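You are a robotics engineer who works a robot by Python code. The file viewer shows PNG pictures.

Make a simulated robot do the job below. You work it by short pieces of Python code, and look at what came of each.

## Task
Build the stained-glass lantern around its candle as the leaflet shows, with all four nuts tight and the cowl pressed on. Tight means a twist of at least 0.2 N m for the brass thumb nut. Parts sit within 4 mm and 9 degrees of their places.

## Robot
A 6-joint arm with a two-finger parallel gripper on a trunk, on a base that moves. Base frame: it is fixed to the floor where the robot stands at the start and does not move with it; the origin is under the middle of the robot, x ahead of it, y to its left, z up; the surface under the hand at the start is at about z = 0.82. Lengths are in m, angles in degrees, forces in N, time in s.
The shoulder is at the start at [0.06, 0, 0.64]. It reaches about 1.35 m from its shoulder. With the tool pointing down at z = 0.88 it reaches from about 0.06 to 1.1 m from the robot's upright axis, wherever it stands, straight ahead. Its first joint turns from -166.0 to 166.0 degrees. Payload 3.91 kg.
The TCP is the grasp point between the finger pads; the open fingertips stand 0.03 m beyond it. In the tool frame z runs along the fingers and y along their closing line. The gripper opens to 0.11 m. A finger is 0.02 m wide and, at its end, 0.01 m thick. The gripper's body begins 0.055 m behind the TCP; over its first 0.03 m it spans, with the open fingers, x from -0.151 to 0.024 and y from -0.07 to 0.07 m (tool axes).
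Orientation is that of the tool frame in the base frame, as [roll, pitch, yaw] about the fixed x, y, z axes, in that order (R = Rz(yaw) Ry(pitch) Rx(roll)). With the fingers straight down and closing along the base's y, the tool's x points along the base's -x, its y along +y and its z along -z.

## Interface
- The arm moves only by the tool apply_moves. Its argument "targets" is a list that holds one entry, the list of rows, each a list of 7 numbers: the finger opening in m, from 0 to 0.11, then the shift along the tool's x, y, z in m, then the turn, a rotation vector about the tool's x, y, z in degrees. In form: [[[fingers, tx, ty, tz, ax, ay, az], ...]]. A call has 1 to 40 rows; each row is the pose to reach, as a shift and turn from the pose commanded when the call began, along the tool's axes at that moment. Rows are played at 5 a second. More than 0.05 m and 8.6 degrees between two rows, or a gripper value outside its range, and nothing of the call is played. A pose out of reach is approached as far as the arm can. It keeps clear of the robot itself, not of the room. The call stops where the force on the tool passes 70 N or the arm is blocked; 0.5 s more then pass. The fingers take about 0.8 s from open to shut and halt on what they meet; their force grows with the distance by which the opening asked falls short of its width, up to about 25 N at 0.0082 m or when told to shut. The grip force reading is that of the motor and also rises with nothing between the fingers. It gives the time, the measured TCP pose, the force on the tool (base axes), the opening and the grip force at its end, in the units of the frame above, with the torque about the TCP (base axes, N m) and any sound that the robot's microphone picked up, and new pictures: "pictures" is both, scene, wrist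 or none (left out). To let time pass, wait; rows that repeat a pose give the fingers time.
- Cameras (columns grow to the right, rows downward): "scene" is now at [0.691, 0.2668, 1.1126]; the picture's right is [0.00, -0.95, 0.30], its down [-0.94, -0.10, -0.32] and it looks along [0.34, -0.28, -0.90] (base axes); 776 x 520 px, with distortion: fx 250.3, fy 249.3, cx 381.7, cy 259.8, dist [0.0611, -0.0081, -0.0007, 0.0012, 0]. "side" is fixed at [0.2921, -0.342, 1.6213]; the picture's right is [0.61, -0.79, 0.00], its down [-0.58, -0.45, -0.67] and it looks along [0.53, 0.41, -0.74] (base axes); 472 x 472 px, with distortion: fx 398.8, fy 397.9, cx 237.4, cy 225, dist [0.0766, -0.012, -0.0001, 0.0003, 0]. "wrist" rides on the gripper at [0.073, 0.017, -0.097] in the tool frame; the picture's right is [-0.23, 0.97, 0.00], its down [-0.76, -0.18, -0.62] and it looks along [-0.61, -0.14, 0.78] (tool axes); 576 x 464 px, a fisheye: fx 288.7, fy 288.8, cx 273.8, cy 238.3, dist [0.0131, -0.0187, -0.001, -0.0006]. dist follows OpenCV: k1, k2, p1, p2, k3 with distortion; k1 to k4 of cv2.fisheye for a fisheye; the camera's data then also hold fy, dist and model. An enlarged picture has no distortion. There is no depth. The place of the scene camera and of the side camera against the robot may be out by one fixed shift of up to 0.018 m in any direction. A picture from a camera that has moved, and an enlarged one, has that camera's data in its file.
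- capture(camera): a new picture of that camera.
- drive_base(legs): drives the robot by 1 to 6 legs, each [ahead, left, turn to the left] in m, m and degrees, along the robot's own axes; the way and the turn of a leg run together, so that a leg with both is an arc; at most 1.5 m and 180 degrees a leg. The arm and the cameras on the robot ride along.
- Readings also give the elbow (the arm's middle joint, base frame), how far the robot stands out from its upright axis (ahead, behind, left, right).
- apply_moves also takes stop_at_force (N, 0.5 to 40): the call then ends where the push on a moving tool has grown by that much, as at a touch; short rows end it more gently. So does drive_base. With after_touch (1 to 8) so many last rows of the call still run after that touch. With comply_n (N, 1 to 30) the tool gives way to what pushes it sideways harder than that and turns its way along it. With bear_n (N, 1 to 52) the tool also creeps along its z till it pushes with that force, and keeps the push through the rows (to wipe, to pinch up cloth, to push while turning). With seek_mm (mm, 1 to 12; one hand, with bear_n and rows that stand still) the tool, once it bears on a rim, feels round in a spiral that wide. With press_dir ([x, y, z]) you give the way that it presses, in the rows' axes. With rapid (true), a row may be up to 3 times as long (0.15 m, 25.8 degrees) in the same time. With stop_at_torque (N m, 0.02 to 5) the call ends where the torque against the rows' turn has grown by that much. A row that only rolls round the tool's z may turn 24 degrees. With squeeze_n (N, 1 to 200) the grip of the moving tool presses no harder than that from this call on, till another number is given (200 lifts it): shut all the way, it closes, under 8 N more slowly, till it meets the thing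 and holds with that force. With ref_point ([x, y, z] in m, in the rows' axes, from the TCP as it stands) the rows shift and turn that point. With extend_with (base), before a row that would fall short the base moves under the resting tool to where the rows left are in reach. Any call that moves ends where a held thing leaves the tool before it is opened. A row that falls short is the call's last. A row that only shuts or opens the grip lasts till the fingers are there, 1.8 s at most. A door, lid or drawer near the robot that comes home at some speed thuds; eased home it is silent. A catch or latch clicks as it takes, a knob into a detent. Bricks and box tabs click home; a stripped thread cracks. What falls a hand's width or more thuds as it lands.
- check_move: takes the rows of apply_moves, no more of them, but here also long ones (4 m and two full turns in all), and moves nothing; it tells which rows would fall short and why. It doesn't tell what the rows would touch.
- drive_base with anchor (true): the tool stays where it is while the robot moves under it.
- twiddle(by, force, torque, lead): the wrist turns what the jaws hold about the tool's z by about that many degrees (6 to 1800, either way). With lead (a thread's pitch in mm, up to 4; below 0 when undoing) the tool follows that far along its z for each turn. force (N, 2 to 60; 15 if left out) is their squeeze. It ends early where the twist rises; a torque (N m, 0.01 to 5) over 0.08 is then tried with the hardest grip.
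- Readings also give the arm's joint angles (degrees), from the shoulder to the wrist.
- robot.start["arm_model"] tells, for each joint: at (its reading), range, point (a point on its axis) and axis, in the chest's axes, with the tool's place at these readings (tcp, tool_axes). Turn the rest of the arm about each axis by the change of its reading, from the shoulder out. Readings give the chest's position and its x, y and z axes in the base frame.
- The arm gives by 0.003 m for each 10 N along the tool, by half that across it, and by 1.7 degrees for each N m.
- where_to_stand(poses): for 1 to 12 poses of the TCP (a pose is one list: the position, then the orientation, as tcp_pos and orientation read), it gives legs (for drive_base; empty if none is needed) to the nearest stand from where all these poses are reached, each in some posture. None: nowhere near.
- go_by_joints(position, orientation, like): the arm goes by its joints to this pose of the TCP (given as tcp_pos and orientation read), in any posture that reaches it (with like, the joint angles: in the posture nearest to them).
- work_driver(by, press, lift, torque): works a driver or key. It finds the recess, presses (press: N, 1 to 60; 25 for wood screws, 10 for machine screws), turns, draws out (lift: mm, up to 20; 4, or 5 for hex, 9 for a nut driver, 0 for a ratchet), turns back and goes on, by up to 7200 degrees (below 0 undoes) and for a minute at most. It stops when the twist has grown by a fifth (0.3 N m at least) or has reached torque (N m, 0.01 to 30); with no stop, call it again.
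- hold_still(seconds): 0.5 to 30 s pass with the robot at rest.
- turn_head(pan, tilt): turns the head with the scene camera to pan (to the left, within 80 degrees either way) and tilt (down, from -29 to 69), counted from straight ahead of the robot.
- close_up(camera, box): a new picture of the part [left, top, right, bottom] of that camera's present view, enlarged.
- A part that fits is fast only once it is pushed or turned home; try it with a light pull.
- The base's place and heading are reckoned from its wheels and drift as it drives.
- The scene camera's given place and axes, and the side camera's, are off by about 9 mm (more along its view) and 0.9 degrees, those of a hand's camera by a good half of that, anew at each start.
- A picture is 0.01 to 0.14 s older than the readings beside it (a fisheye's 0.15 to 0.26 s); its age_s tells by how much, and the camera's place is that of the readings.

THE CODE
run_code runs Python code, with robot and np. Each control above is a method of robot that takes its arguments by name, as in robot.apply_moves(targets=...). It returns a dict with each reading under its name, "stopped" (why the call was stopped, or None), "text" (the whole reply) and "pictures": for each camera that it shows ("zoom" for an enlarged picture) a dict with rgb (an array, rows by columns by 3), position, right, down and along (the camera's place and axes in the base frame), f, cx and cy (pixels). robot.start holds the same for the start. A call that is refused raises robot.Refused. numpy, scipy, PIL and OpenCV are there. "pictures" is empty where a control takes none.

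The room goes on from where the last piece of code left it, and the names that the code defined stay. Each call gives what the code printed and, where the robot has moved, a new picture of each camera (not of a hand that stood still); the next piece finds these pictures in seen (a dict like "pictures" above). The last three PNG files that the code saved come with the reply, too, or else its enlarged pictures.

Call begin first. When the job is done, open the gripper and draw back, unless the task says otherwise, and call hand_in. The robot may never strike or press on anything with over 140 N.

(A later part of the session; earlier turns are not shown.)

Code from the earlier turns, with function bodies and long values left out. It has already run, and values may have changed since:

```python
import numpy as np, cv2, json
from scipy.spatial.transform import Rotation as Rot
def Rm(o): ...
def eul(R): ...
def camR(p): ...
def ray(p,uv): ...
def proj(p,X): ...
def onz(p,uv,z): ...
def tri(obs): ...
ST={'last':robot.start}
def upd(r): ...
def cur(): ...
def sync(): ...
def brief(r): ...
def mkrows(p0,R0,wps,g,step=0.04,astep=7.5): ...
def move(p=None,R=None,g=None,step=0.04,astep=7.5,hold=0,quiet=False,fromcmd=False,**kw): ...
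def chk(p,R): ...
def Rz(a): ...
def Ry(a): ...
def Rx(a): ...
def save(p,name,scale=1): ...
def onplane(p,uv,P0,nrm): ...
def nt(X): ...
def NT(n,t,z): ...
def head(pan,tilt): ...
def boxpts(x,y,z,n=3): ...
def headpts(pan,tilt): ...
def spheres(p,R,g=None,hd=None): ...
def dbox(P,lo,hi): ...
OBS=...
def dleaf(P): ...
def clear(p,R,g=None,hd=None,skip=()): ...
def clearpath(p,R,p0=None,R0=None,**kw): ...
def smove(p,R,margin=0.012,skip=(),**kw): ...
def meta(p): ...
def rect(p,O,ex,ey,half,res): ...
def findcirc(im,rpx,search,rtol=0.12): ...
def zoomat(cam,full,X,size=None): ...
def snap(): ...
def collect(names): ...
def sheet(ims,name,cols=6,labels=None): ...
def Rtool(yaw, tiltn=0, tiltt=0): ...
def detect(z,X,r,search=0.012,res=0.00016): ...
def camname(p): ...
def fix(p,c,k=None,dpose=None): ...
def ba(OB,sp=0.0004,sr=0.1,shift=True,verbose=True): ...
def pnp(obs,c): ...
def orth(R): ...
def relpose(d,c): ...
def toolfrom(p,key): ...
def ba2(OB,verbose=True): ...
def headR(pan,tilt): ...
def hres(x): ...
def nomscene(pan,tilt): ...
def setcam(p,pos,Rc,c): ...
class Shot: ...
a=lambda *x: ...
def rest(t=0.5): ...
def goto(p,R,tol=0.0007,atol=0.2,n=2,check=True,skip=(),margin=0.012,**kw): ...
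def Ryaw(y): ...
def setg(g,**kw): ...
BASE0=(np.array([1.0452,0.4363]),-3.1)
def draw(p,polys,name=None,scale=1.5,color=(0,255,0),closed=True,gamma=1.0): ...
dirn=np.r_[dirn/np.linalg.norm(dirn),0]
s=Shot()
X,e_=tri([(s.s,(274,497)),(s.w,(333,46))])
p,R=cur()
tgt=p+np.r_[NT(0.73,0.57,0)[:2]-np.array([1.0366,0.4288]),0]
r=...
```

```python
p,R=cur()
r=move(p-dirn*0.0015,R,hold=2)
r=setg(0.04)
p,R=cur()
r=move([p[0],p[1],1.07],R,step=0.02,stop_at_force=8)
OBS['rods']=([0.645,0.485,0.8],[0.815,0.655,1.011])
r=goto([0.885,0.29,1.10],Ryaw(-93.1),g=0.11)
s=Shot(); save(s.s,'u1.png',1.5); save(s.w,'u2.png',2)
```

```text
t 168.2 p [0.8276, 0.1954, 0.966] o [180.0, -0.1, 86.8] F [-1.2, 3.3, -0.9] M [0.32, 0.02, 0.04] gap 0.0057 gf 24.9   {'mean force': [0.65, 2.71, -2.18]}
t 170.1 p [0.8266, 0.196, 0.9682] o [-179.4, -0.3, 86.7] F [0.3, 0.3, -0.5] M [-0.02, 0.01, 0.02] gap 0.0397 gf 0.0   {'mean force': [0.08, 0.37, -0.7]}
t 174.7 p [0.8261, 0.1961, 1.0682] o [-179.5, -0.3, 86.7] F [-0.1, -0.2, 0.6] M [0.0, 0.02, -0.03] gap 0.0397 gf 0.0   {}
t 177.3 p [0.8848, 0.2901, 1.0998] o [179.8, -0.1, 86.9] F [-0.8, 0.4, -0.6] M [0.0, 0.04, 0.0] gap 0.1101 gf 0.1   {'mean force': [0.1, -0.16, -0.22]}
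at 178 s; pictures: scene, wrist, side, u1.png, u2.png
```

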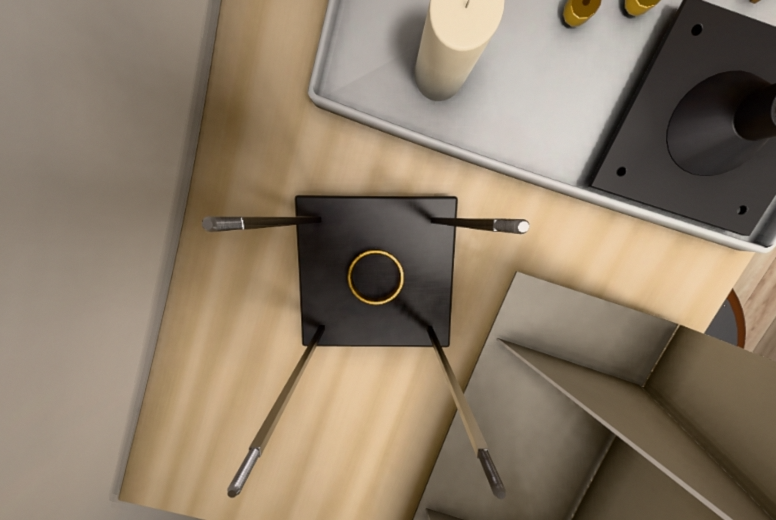

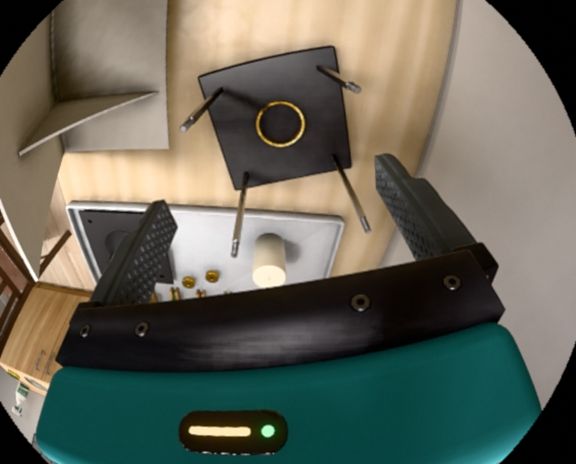

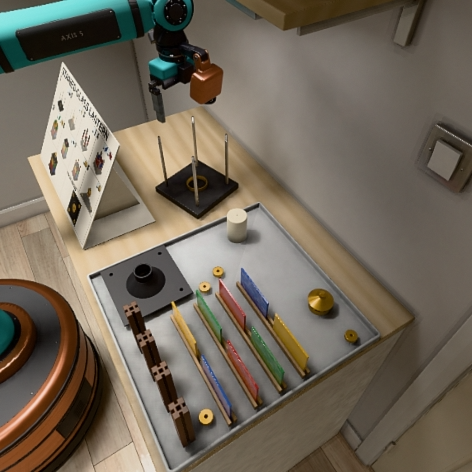

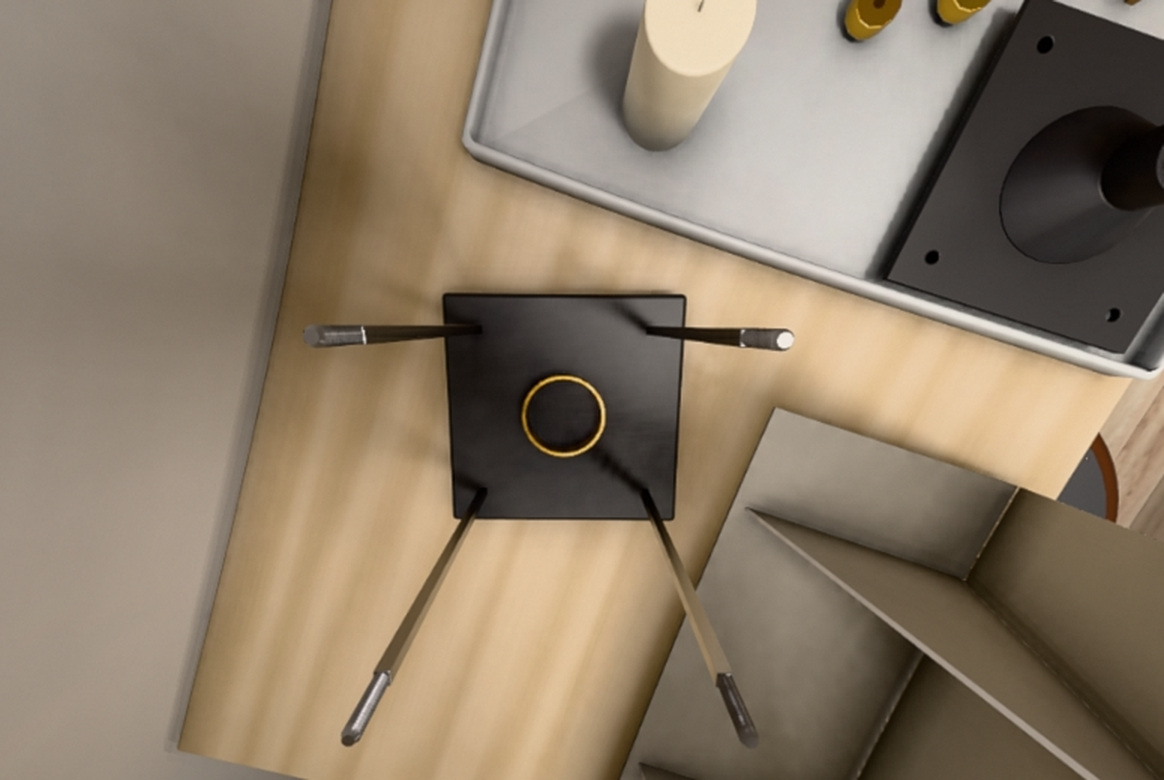

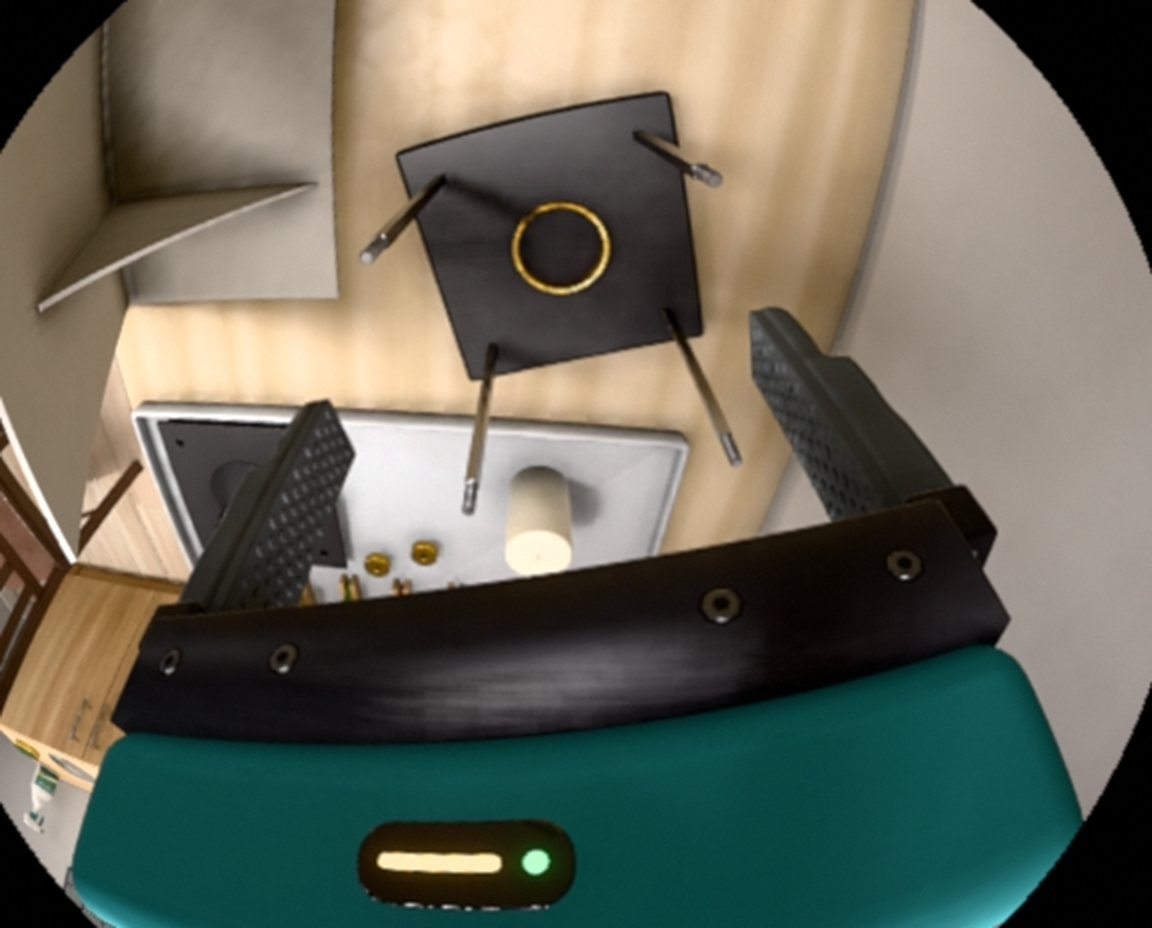

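```python
def circ3d(s,X,r,search=0.003,cams=('scene','wrist'),size=None,res=None,ims=None,Z=None,it=2):
    X=np.array(X,float); res=res or max(r/40,0.00005)
    Z=Z or {c:s.zoom(c,X,size) for c in cams}
    for _ in range(it):
        obs=[]; vs=[]; rr=[]
        for c,z in Z.items():
            if z is None: continue
            Xc,r_,sc_,v=detect(z,X,r,search,res); obs.append((z,proj(z,Xc))); vs.append(v); rr.append(r_)
        if len(obs)>1: X,e=tri(obs)
        else: X,e=Xc,np.zeros(1)
        search=min(search,0.0015)
    if ims is not None: ims+=vs
    return X,e[0],np.mean(rr)
def fitbase(tips):
    L=np.array([RODL[k] for k in tips]); W=np.array([tips[k][:2] for k in tips])
    l=L-L.mean(0); w=W-W.mean(0); th=np.arctan2((l[:,0]*w[:,1]-l[:,1]*w[:,0]).sum(),(l*w).sum())
    R2=Rz(np.degrees(th))[:2,:2]; c=W.mean(0)-R2@L.mean(0)
    return c,np.degrees(th),np.linalg.norm(L@R2.T+c-W,axis=1)*1000
RODL={'FR':(-.06,-.06),'FL':(-.06,.06),'BR':(.06,-.06),'BL':(.06,.06)}
BASE={}
def LW(x,y,z): return np.r_[BASE['c']+Rz(BASE['yaw'])[:2,:2]@np.array([x,y]),z]
def WL(X): return np.r_[Rz(BASE['yaw'])[:2,:2].T@(np.array(X)[:2]-BASE['c']),X[2]]
ims=[]; tips={}
for n,u,v in [('FR',(785,340),(469,510)),('BR',(311,336),(737,461)),('FL',(750,742),(367,258)),('BL',(347,741),(716,180))]:
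    X,e_=tri([(s.s,np.array(u)/1.5),(s.w,np.array(v)/2)]); 
    X2,e2,r2=circ3d(s,X,0.002,0.002,ims=ims); print(n,X,X2,e2,r2); tips[n]=X2
c,yaw,res_=fitbase(tips); print(c,yaw,res_); BASE.update(c=c,yaw=yaw)
print(circ3d(s,LW(0,0,0.85),0.0255,0.002,ims=ims,res=0.0003),circ3d(s,LW(0,0,0.85),0.0285,0.002,ims=ims,res=0.0003))
sheet(ims,'s.png',cols=4)
```

```text
FR [0.8263 0.204  1.0081] [0.8266 0.2038 1.0097] 0.24059131493501953 0.001964523816856526
BR [0.9468 0.1979 1.0084] [0.9461 0.1979 1.0101] 0.1095908255941747 0.001957595817406275
FL [0.8328 0.3235 1.0097] [0.8326 0.3235 1.0099] 0.22318721004149494 0.0019867702466186904
BL [0.9524 0.3175 1.0099] [0.9522 0.3174 1.0098] 0.21092019516972657 0.0019457791585234326
[0.8894 0.2607] -2.8873925162274716 [0.1434 0.2451 0.1727 0.155 ]
(array([0.8896, 0.2607, 0.8516]), np.float64(0.2354767468111979), np.float64(0.026767611616624793)) (array([0.8896, 0.2607, 0.8516]), np.float64(0.23534057413418272), np.float64(0.026766038507737042))
at 178 s; pictures: s.png
```

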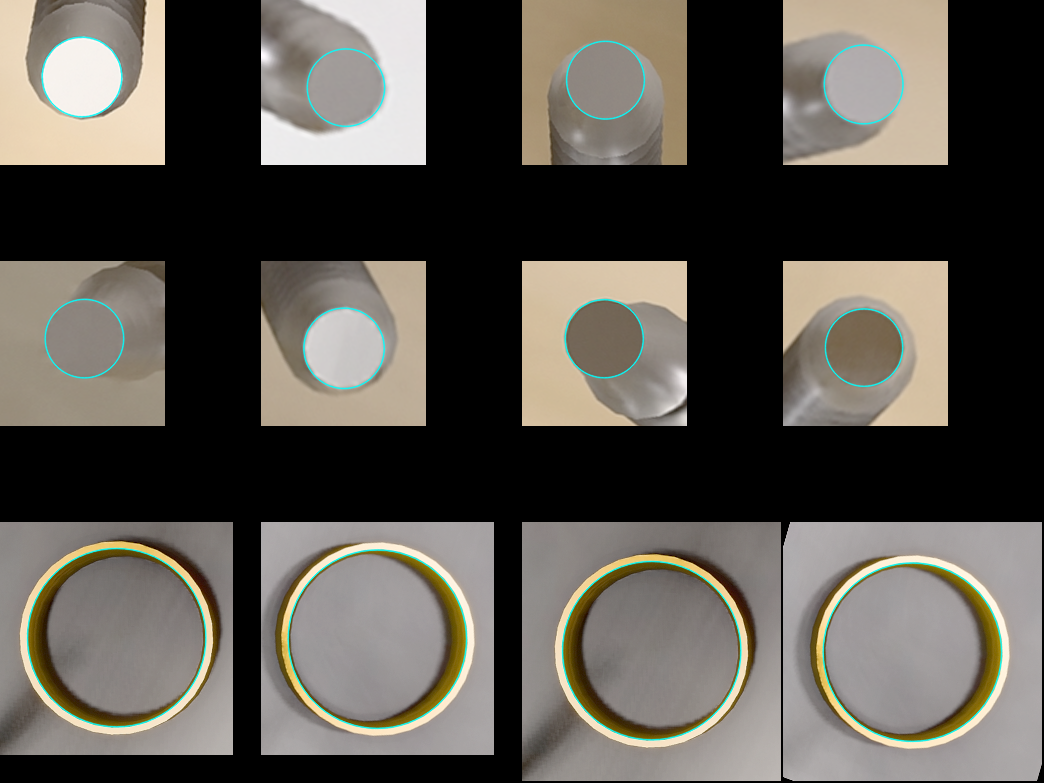

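```python
r=goto([0.82,0.10,1.06],Ryaw(-93))
s=Shot(); ims=[]
print(circ3d(s,[0.82,0.072,0.905],0.025,0.012,ims=ims,res=0.0003,size=130,it=3))
sheet(ims,'s.png',cols=4)
```

```text
t 181.0 p [0.8209, 0.0993, 1.0587] o [-179.8, -0.2, 86.6] F [0.3, 0.5, 0.2] M [-0.02, -0.03, -0.04] gap 0.1101 gf 0.0   {'mean force': [0.29, -0.03, -0.12]}
(array([0.8174, 0.0626, 0.9037]), np.float64(0.15797566585362774), np.float64(0.024564192327143217))
at 182 s; pictures: scene, wrist, side, s.png
```

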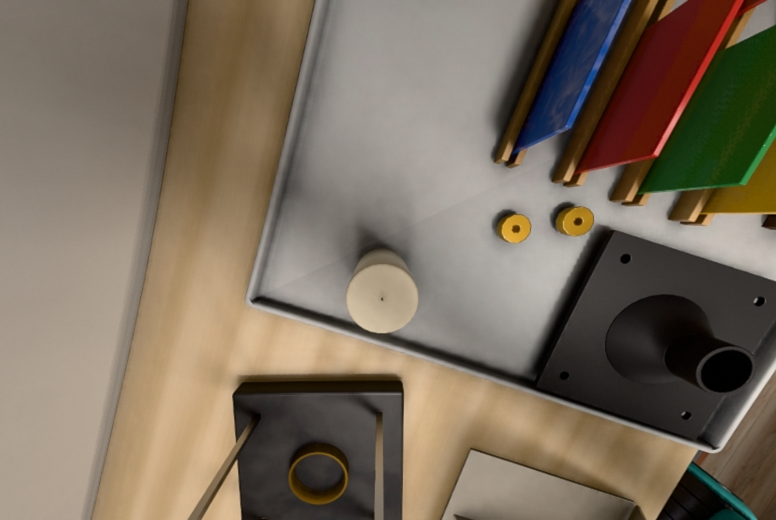

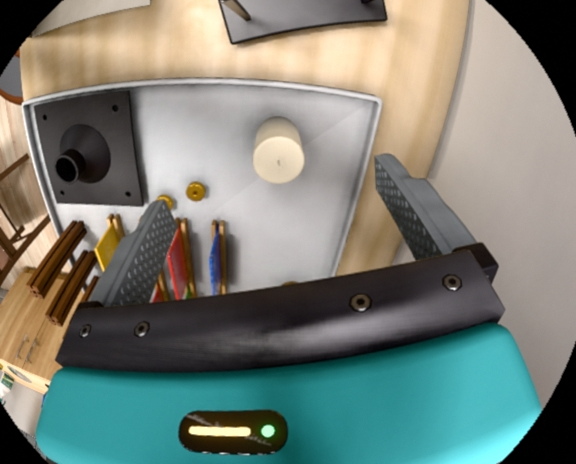

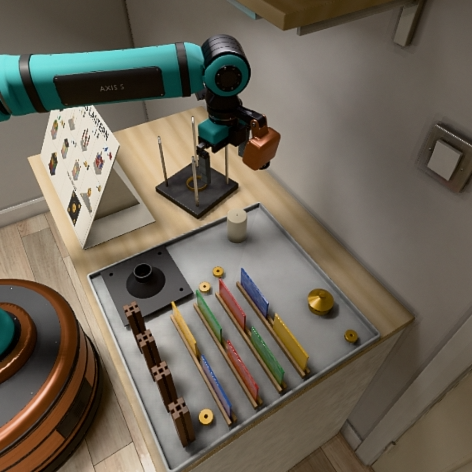

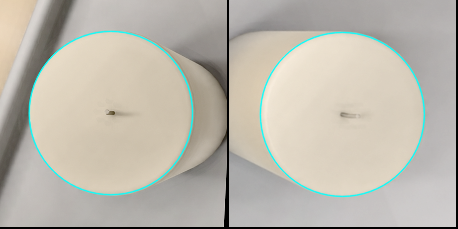

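```python
CAND=np.array([0.8174,0.0626,0.9037]); RL=Ryaw(BASE['yaw']-90)
print(clear([CAND[0],CAND[1],0.912],RL,g=0.075),clear(LW(0,0,0.928),RL,g=0.05,skip=('rods',)))
r=goto([CAND[0],CAND[1],0.96],RL,g=0.075)
r=move([CAND[0],CAND[1],0.913],RL,step=0.01,stop_at_force=6,hold=2)
r=goto([CAND[0],CAND[1],0.913],RL)
r=setg(0.0)
sg=Shot(); print(sg.p,eul(sg.R),sg.tool(CAND))
p,R=cur()
r=move([p[0],p[1],0.96],R,step=0.01,hold=2)
r=move([p[0],p[1],1.10],R,step=0.02,hold=3)
```

```text
[(0.008, 'wcam', 'rods'), (0.042, 'fore', 'leaflet'), (0.051, 'head', 'tpanes')] [(0.021, 'fore', 'leaflet'), (0.076, 'fing', 'table'), (0.124, 'body', 'leaflet')]
t 184.2 p [0.8175, 0.0639, 0.9602] o [-180.0, 0.0, 87.0] F [-0.7, 0.0, -0.2] M [0.0, 0.01, 0.02] gap 0.0747 gf 0.0   {'mean force': [-0.1, -0.13, -0.07]}
t 186.7 p [0.8178, 0.0621, 0.9121] o [-180.0, 0.0, 87.0] F [0.1, -0.1, -0.2] M [0.03, -0.02, 0.01] gap 0.0747 gf 0.0   {'mean force': [-0.07, -0.03, 0.08]}
Traceback (most recent call last):
  File "code41", line 5, in <module>
    r=goto([CAND[0],CAND[1],0.913],RL)
  File "code33", line 6, in goto
    r=smove(p,R,skip=skip,margin=margin,quiet=True,hold=2,**kw) if check else move(p,R,quiet=True,hold=2,**kw)
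      ~~~~~^^^^^^^^^^^^^^^^^^^^^^^^^^^^^^^^^^^^^^^^^^^^^^^^^^^^
  File "code16", line 59, in smove
    if c[0]<margin: raise RuntimeError('clearance %s'%(c,))
                    ^^^^^^^^^^^^^^^^^^^^^^^^^^^^^^^^^^^^^^^
RuntimeError: clearance (0.008, 'wcam', 'rods', np.float64(1.0))
at 187 s; pictures: scene, wrist, side
```

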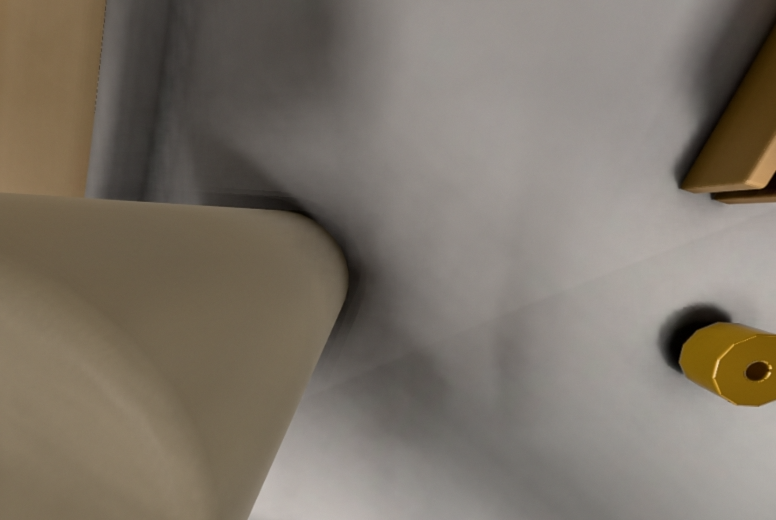

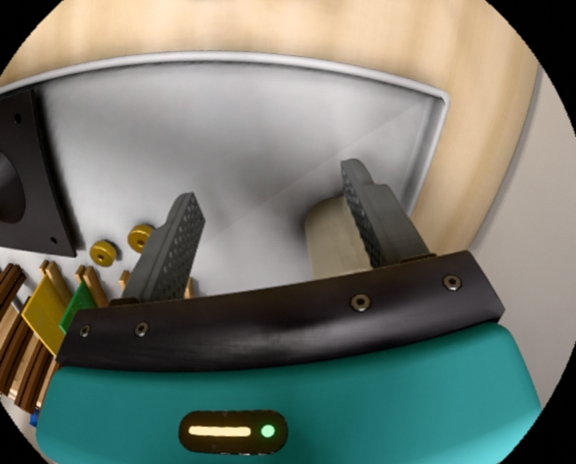

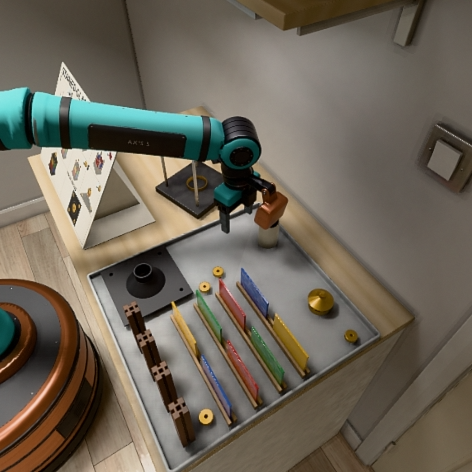

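```python
print(ST['last']['text'])
p,R=cur()
r=move([p[0],p[1],1.04],R,step=0.02,stop_at_force=6,hold=2)
s=Shot(); save(s.s,'u1.png',1.5)
```

```text
clock: 186.7
tcp_pos: [0.8178, 0.0621, 0.9121]
orientation: [-180.0, 0.0, 87.0]
wrist_force: [0.1, -0.1, -0.2]
mean force: [-0.07, -0.03, 0.08]
moment: [0.03, -0.02, 0.01]
finger_gap: 0.0747
grasp_force: 0.0
joint angles: [20.6, 15.1, 0.0, 88.0, 0.1, 76.6, 49.6]
elbow: [0.4201, 0.4351, 1.2003]
joints allow a turn about the tool's z of: [120.0, -220.0]
robot x, y, heading: [0.2165, 0.5983, -22.8]
stands out: [0.833, 0.305, 0.305, 0.388]
chest position: [0.2747, 0.5741, 0.6383]
chest axes: [[0.922, -0.3872, -0.0041], [0.3872, 0.922, 0.0012], [0.0033, -0.0027, 1.0]]
head pan, tilt: [0.0, 9.9]
t 192.4 p [0.8171, 0.0598, 1.0398] o [-180.0, 0.0, 87.0] F [-0.8, -0.5, 0.4] M [0.0, -0.01, -0.02] gap 0.0747 gf 0.0   {'mean force': [0.18, -0.01, -0.34]}
at 193 s; pictures: scene, wrist, side, u1.png
```

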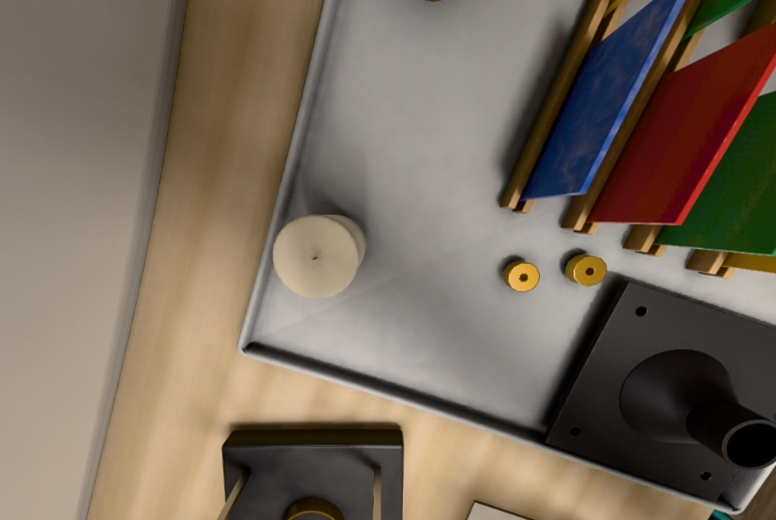

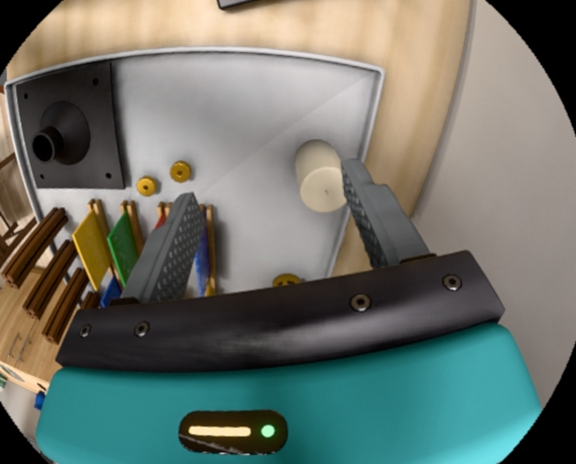

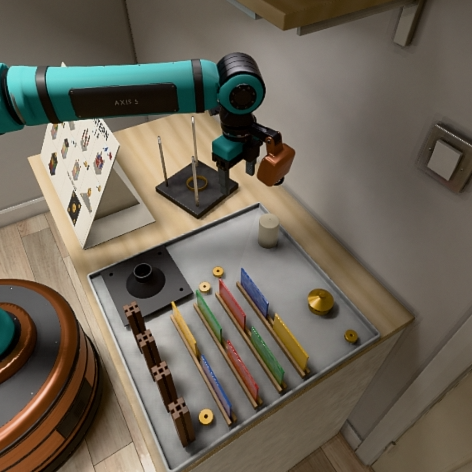

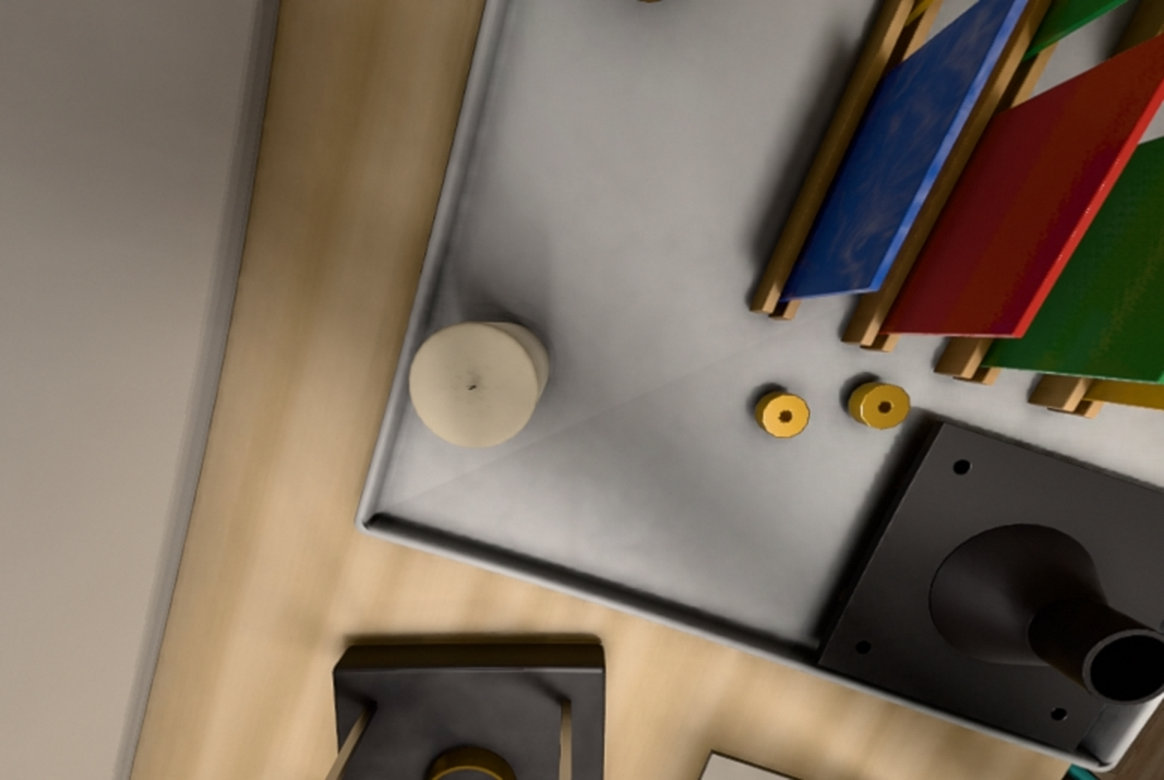

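```python
X,e_=tri([(s.s,(315,256)),(s.w,(326,191))]); ims=[]
CAND,e_,r_=circ3d(s,[X[0],X[1],0.904],0.0246,0.004,ims=ims,res=0.0003,size=130); print(CAND,e_,r_,nt(CAND))
print(clear([CAND[0],CAND[1],0.912],RL,g=0.075))
r=goto([CAND[0],CAND[1],0.96],RL,g=0.075)
s=Shot(); print(circ3d(s,CAND,0.0246,0.006,ims=ims,res=0.0003,size=140,cams=('wrist',)))
sheet(ims,'s.png',cols=4)
```

```text
[ 0.8521 -0.0096  0.9038] 0.15994314751711675 0.02458168869274172 [0.7937 0.3103 0.9038]
[(0.055, 'fore', 'leaflet'), (0.06, 'fing', 'table'), (0.062, 'body', 'tpanes')]
t 195.7 p [0.8524, -0.0087, 0.9595] o [-179.9, 0.1, 87.0] F [0.4, 0.0, -0.6] M [-0.01, -0.03, -0.01] gap 0.0747 gf 0.0   {'mean force': [0.4, 0.46, -0.16]}
(array([ 0.8519, -0.009 ,  0.9038]), np.float64(0.0), np.float64(0.02455593945609108))
at 196 s; pictures: scene, wrist, side, s.png
```

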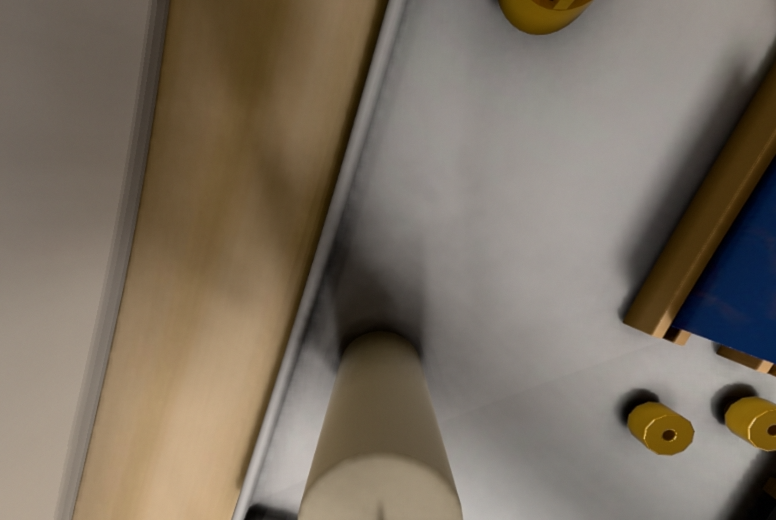

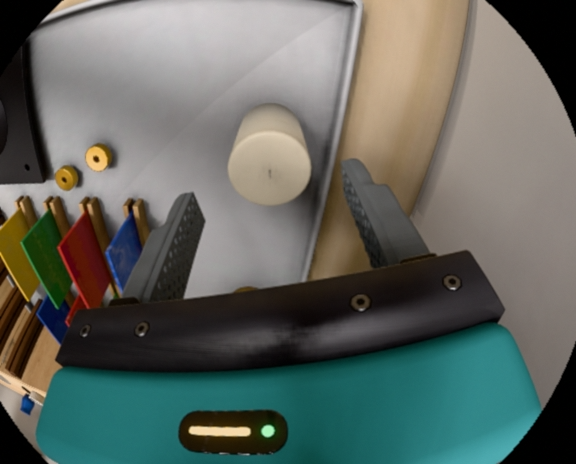

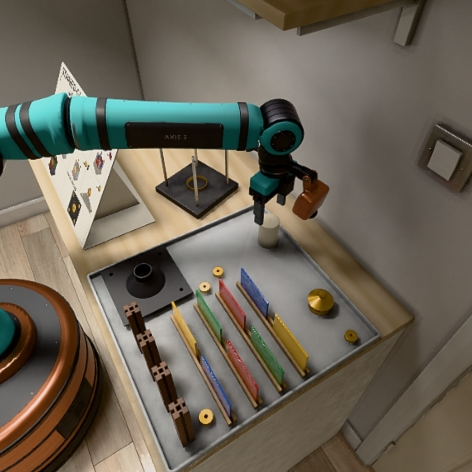

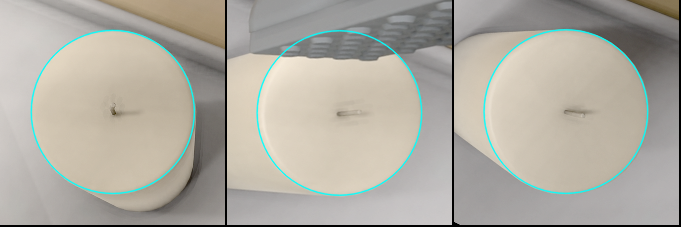

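```python
r=move([CAND[0],CAND[1],0.913],RL,step=0.01,stop_at_force=6,hold=2)
s=Shot(); ims=[]; X,_,rr=circ3d(s,CAND,0.0246,0.006,ims=ims,res=0.0003,size=170,cams=('wrist',)); print(X,rr,s.tool(X))
assert np.linalg.norm(X-CAND)<0.002 and abs(rr-0.0246)<0.001
r=setg(0.0)
sg=Shot(); print(sg.p,eul(sg.R),sg.tool(CAND))
p,R=cur()
r=move([p[0],p[1],0.96],R,step=0.01,hold=2)
r=move([p[0],p[1],1.095],R,step=0.02,hold=3)
sheet(ims,'s.png')
```

```text
t 198.7 p [0.8527, -0.0085, 0.9143] o [-179.9, -0.4, 87.6] F [-0.8, -0.4, 0.1] M [0.02, 0.01, 0.02] gap 0.0747 gf 0.1   {'mean force': [0.22, -0.37, -0.46]}
[ 0.8515 -0.0096  0.9038] 0.024769371162713025 [-0.001  -0.0008  0.01  ]
t 200.7 p [0.8531, -0.0087, 0.9146] o [179.9, -0.3, 87.6] F [0.1, -0.7, 0.0] M [0.01, 0.0, 0.0] gap 0.0488 gf 24.8   {'mean force': [0.07, -0.13, 0.03]}
[ 0.8522 -0.008   0.9141] [179.9513  -0.2764  87.588 ] [-0.0016 -0.      0.0103]
t 202.7 p [0.8527, -0.009, 0.9601] o [179.9, -0.3, 87.6] F [-0.6, -0.1, -1.7] M [-0.01, 0.01, 0.0] gap 0.0488 gf 25.0   {'mean force': [-0.37, 0.2, -1.1]}
t 204.8 p [0.8503, -0.0084, 1.0948] o [179.9, -0.3, 87.6] F [-0.5, -0.3, -1.1] M [0.04, -0.03, -0.02] gap 0.0488 gf 25.1   {'mean force': [-0.09, 0.33, -0.61]}
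at 205 s; pictures: scene, wrist, side, s.png
```

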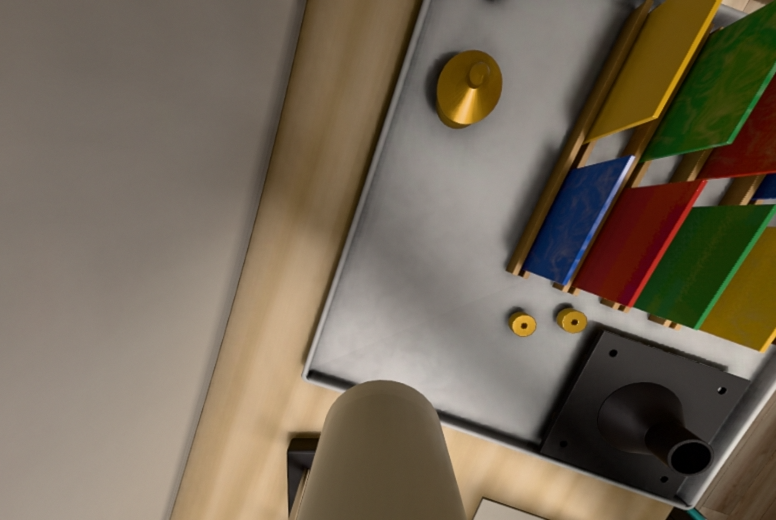

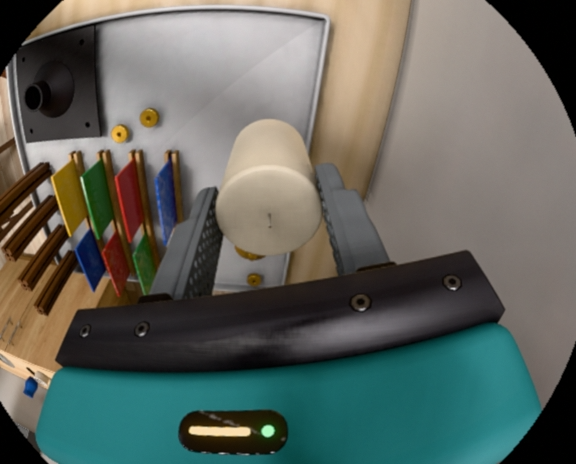

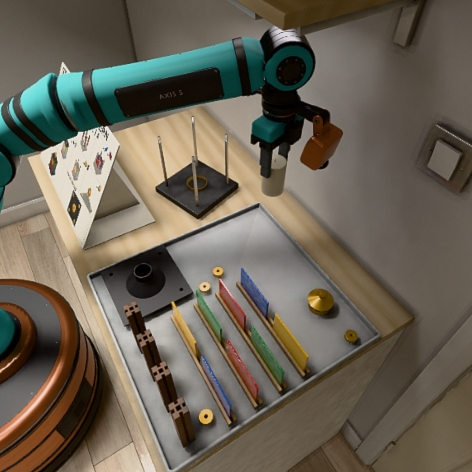

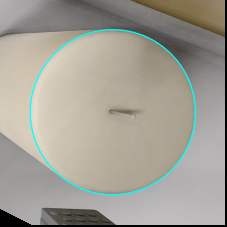

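```python
p,R=cur()
r=smove([p[0],p[1],1.11],RL,hold=1)
r=smove(LW(0,-0.15,1.11),RL,step=0.025)
r=goto(LW(0,0,1.11),RL,step=0.025)
def measrods(s,keys,ims=None,cams=('scene','wrist'),search=0.002,z=1.0099):
    out={}
    for k in keys:
        try:
            X,e,r=circ3d(s,LW(*RODL[k],z),0.002,search,ims=ims,cams=cams); out[k]=X; print(k,'off mm',((WL(X)-np.r_[RODL[k],z])*1000).round(2),'e %.2f r %.2f'%(e,r*1000))
        except Exception as ex_: print(k,'fail',ex_)
    return out
s=Shot(); ims=[]
t_=measrods(s,['FR','BR','FL','BL'],ims)
X,_,rr=circ3d(s,s.world([-0.001,0,0.0103]),0.0246,0.004,ims=ims,res=0.0003,size=170,cams=('wrist',)); print(s.tool(X),rr)
sheet(ims,'s.png')
```

```text
t 205.5 p [0.851, -0.0079, 1.1084] o [179.9, 0.1, 87.1] F [-0.1, 0.2, -1.4] M [0.03, 0.01, -0.01] gap 0.0488 gf 25.2   {}
t 207.1 p [0.8819, 0.1114, 1.1132] o [179.9, 0.1, 87.0] F [-0.3, -0.5, -1.3] M [0.0, -0.01, -0.02] gap 0.0488 gf 25.0   {}
t 210.2 p [0.8893, 0.2602, 1.1098] o [-180.0, 0.0, 87.0] F [-0.2, -0.4, -1.2] M [0.01, -0.02, 0.03] gap 0.0488 gf 25.0   {'mean force': [-0.11, 0.26, -1.3]}
FR off mm [ 0.51 -0.26  2.17] e 0.96 r 1.98
BR off mm [0.47 0.16 0.31] e 0.44 r 1.86
FL off mm [-0.04  0.25  0.  ] e 0.00 r 2.03
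BL off mm [-0.15  0.14  0.  ] e 0.00 r 2.01
[-0.0012 -0.0001  0.0103] 0.02494645007667367
at 211 s; pictures: scene, wrist, side, s.png
```

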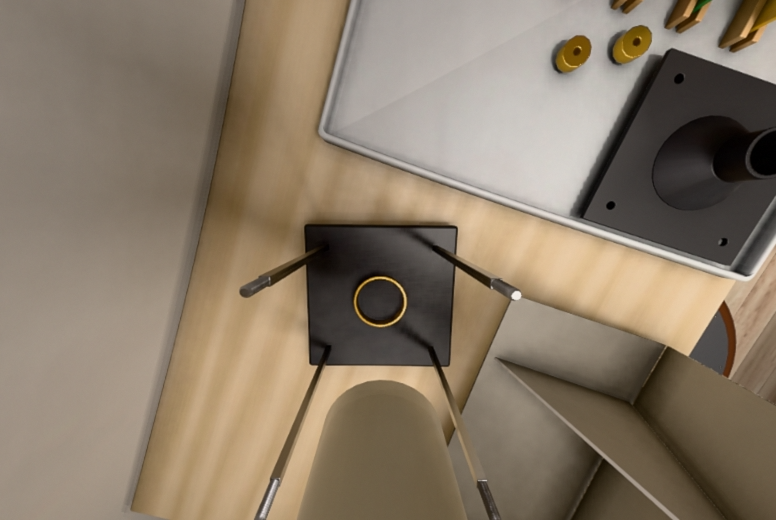

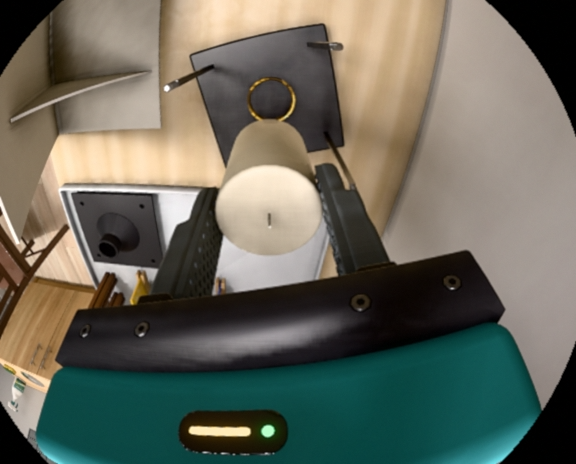

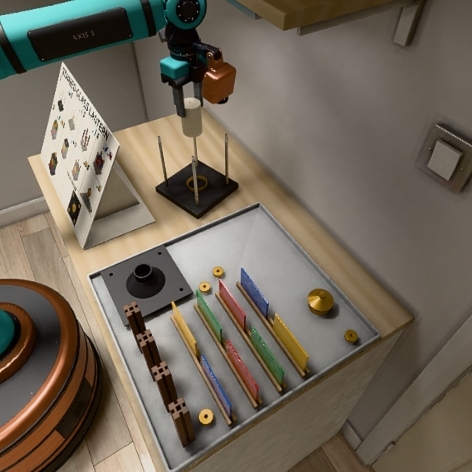

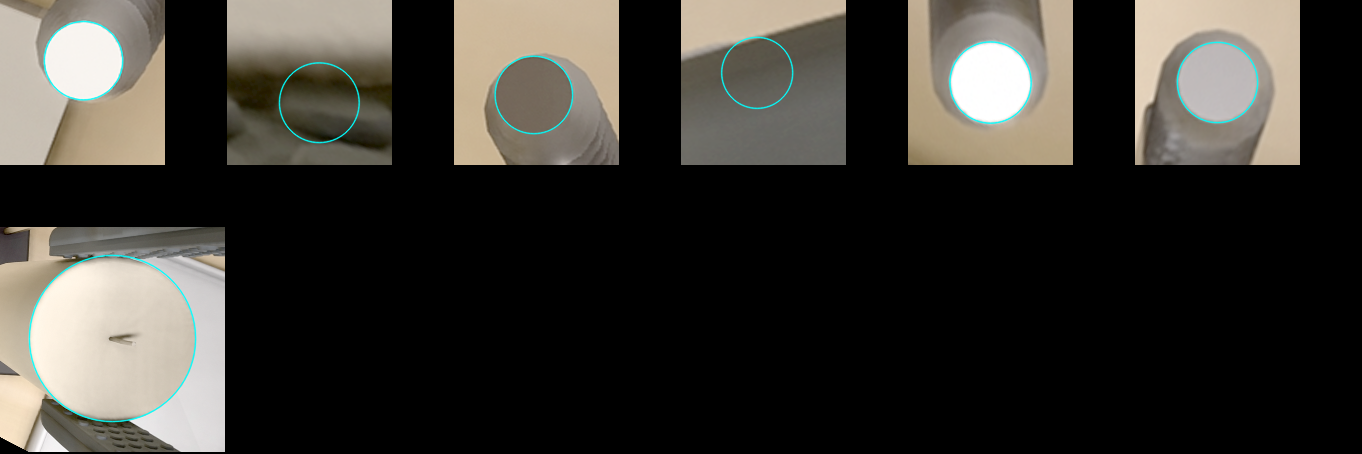

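```python
def circle(X,r,R=np.eye(3),n=48):
    a=np.linspace(0,2*np.pi,n,endpoint=False); return np.array(X)+np.c_[r*np.cos(a),r*np.sin(a),0*a]@R.T
cb=np.array([-0.0012,0,0.0103])+0.08*(sg.R.T@np.array([0,0,-1.])); print(cb)
tg=LW(0,0,0.858)-RL@cb
r=move([tg[0],tg[1],1.0],RL,step=0.02,stop_at_force=5,hold=1)
assert not r['stopped']
r=move(tg,RL,step=0.01,stop_at_force=4,hold=2)
assert not r['stopped']
s=Shot(); print(WL(s.world(cb))*1000,eul(s.R))
zs=s.zoom('scene',LW(0,-0.02,0.855),190); zw=s.zoom('wrist',LW(0,0.01,0.855),110)
pl=[circle(s.world(cb),0.025,s.R),(circle(LW(0,0,0.8516),0.0268),(255,0,0))]
sheet([draw(zs,pl,scale=1),draw(zw,pl,scale=1)],'s.png')
```

```text
[-0.0016 -0.0001  0.0903]
t 215.8 p [0.8886, 0.2622, 0.9982] o [-180.0, 0.0, 87.0] F [1.1, -0.1, -2.6] M [0.02, 0.01, -0.02] gap 0.0488 gf 24.4   {}
t 218.3 p [0.889, 0.2641, 0.9507] o [-179.9, -0.2, 87.4] F [-0.8, 0.1, -1.6] M [0.02, -0.02, 0.0] gap 0.0488 gf 25.2   {'mean force': [-0.3, -0.15, -1.28]}
[ -1.3755   1.5384 859.6543] [-179.7753   -0.0866   87.4107]
at 219 s; pictures: scene, wrist, side, s.png
```

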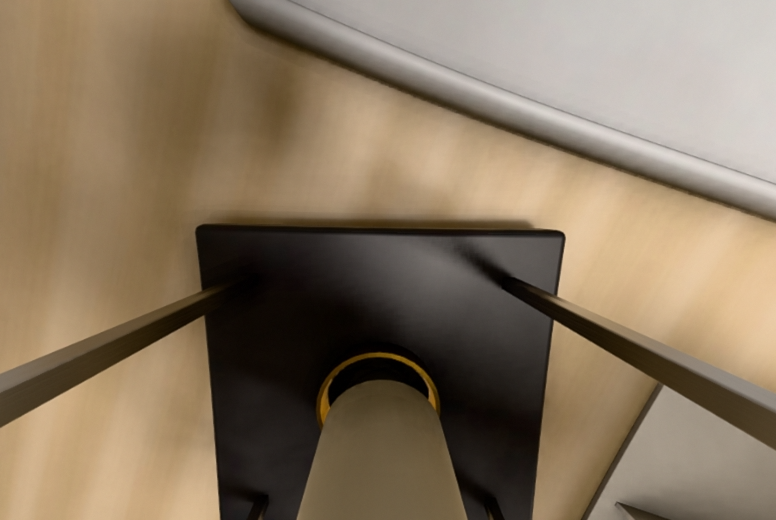

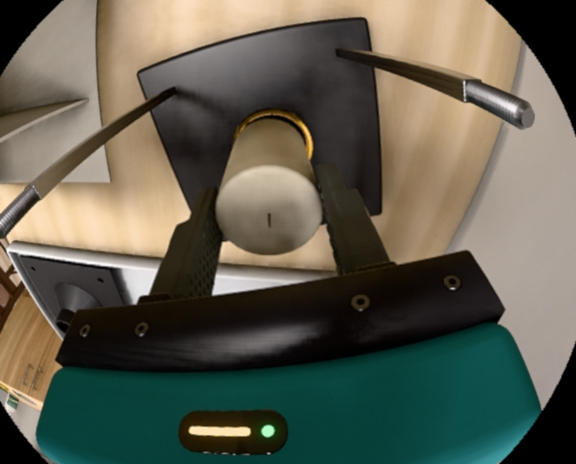

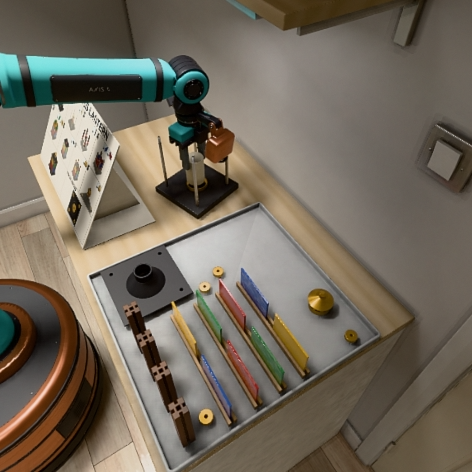

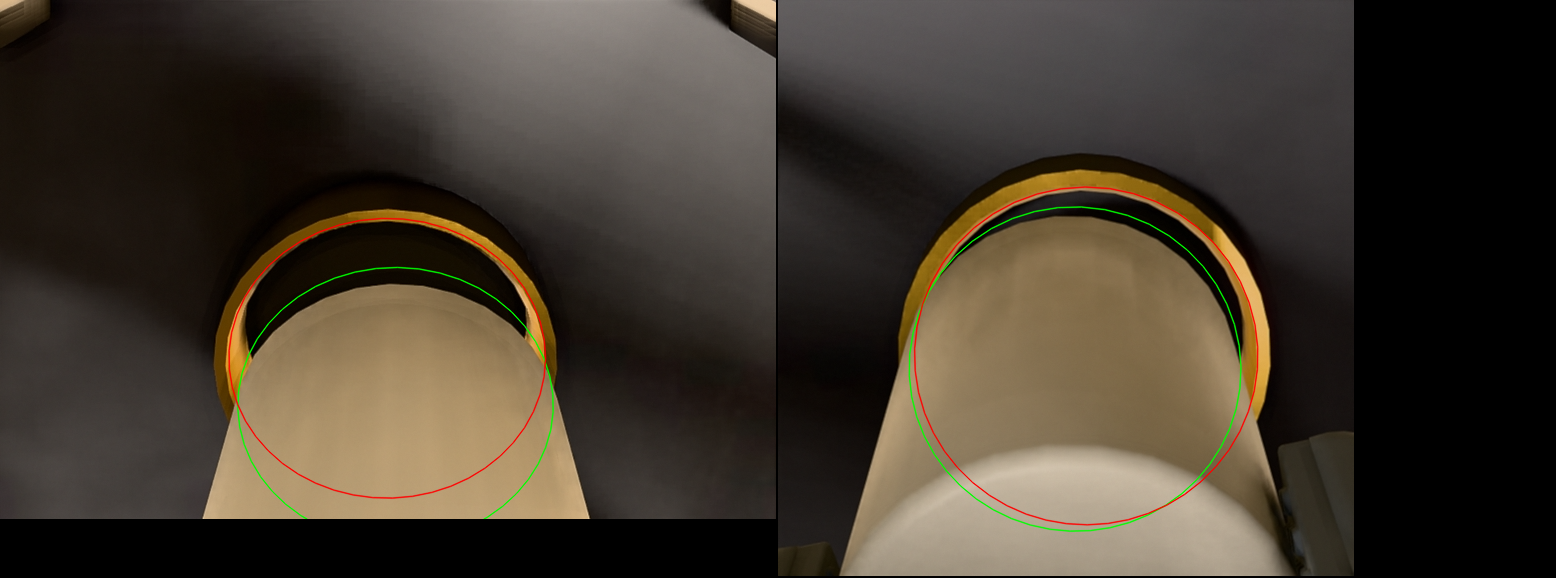

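```python
def nudge(d,rv=(0,0,0),step=0.01,hold=2,quiet=True,g=None,**kw):
    p,R=cur(); d=np.array(d,float); Rn=Rot.from_rotvec(np.radians(rv)).as_matrix()@R
    return move(p+d,Rn,step=step,hold=hold,quiet=quiet,g=g,**kw)
def servo(xt,target,Rt,tol=0.0003,atol=0.2,n=5,gain=0.9,zt=0.001,verbose=True):
    # bring the tool-frame point xt to target with tool orientation Rt
    for i in range(n+1):
        s=Shot(0.5); e=np.array(target)-s.world(xt); rv=Rot.from_matrix(Rt@s.R.T).as_rotvec(); a=np.degrees(rv)
        if verbose: print('  servo',(e*1000).round(2),a.round(2))
        if (np.linalg.norm(e[:2])<tol and abs(e[2])<zt and np.abs(a).max()<atol) or i==n: break
        if np.abs(a).max()<atol*0.8: rv=rv*0
        d=gain*e-np.cross(gain*rv,s.R@np.array(xt))
        r=nudge(d,np.degrees(gain*rv),stop_at_force=5)
        if r['stopped']: brief(r); break
    return s
s=servo(cb,LW(0,0,0.856),RL,tol=0.0005,atol=0.4)
r=nudge([0,0,-0.02],step=0.002,stop_at_force=4,quiet=False)
s=Shot(); print(WL(s.world(cb))*1000,s.r['mean force'])
```

```text
servo [ 1.39 -1.61 -3.65] [-0.1  -0.22 -0.3 ]
  servo [-0.39  0.05  0.21] [-0.13 -0.25 -0.27]
t 223.4 p [0.8896, 0.2613, 0.9304] o [-179.9, -0.3, 87.4] F [0.2, 1.9, -0.8] M [0.06, -0.02, 0.0] gap 0.0488 gf 25.2 STOP: stopped in row 11: the force on the tool changed by as much as was asked; the commanded pose now lies on the row's line, as far along as the tool got {}
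[  0.0978  -0.77   839.8714] [0.25, 0.74, -1.66]
at 224 s; pictures: scene, wrist, side
```

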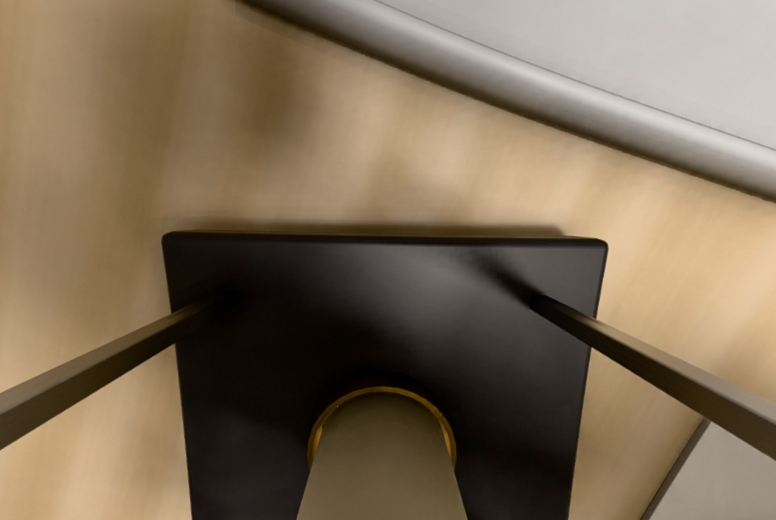

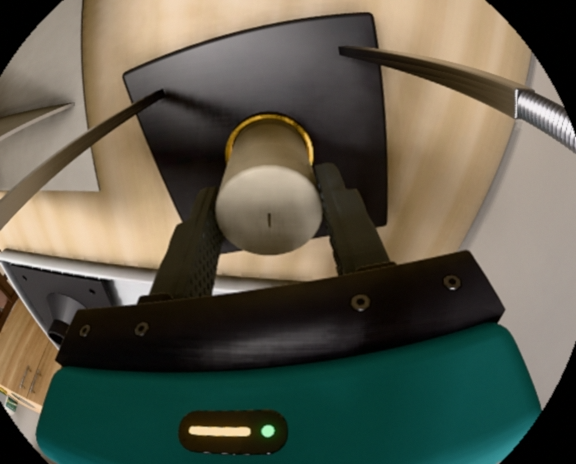

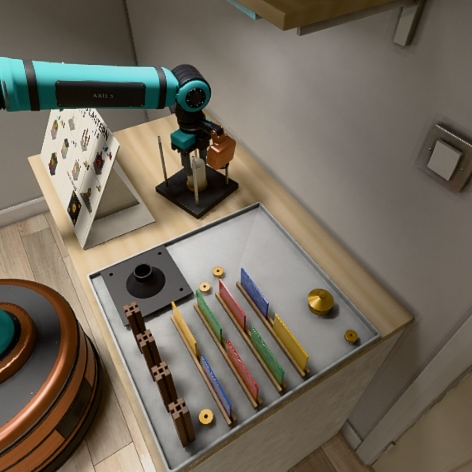

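```python
r=setg(0.07)
r=nudge([0,0,0.16],step=0.02,stop_at_force=6,quiet=False)
s=Shot(); ims=[]; X,e_,rr=circ3d(s,LW(0,0,0.92),0.0246,0.004,ims=ims,res=0.0003,size=130); print(WL(X)*1000,e_,rr)
r=smove(NT(0.62,0.30,1.10),RL,quiet=True)
r=goto(NT(0.42,0.20,1.10),Ryaw(-22-90),g=0.11)
s=Shot(); save(s.s,'u1.png',1.5); save(s.w,'u2.png',2)
```

```text
t 224.8 p [0.8893, 0.2617, 0.9302] o [-179.9, -0.3, 87.4] F [1.0, 0.3, 0.3] M [0.0, 0.0, 0.01] gap 0.0698 gf 0.1   {'mean force': [0.3, 0.22, -0.19]}
t 231.8 p [0.8902, 0.2619, 1.0897] o [-179.9, -0.3, 87.4] F [-0.5, -1.0, 0.5] M [-0.03, -0.02, 0.01] gap 0.0698 gf 0.1   {'mean force': [-0.07, 0.13, 0.07]}
[  0.1887  -0.7713 919.8869] 0.21689615850939528 0.02472316031358475
t 238.4 p [0.4639, 0.0298, 1.0991] o [179.9, 0.3, 67.7] F [0.1, 0.4, -0.3] M [0.02, -0.01, -0.02] gap 0.11 gf 0.0   {'mean force': [-0.4, -0.15, -0.04]}
at 239 s; pictures: scene, wrist, side, u1.png, u2.png
```

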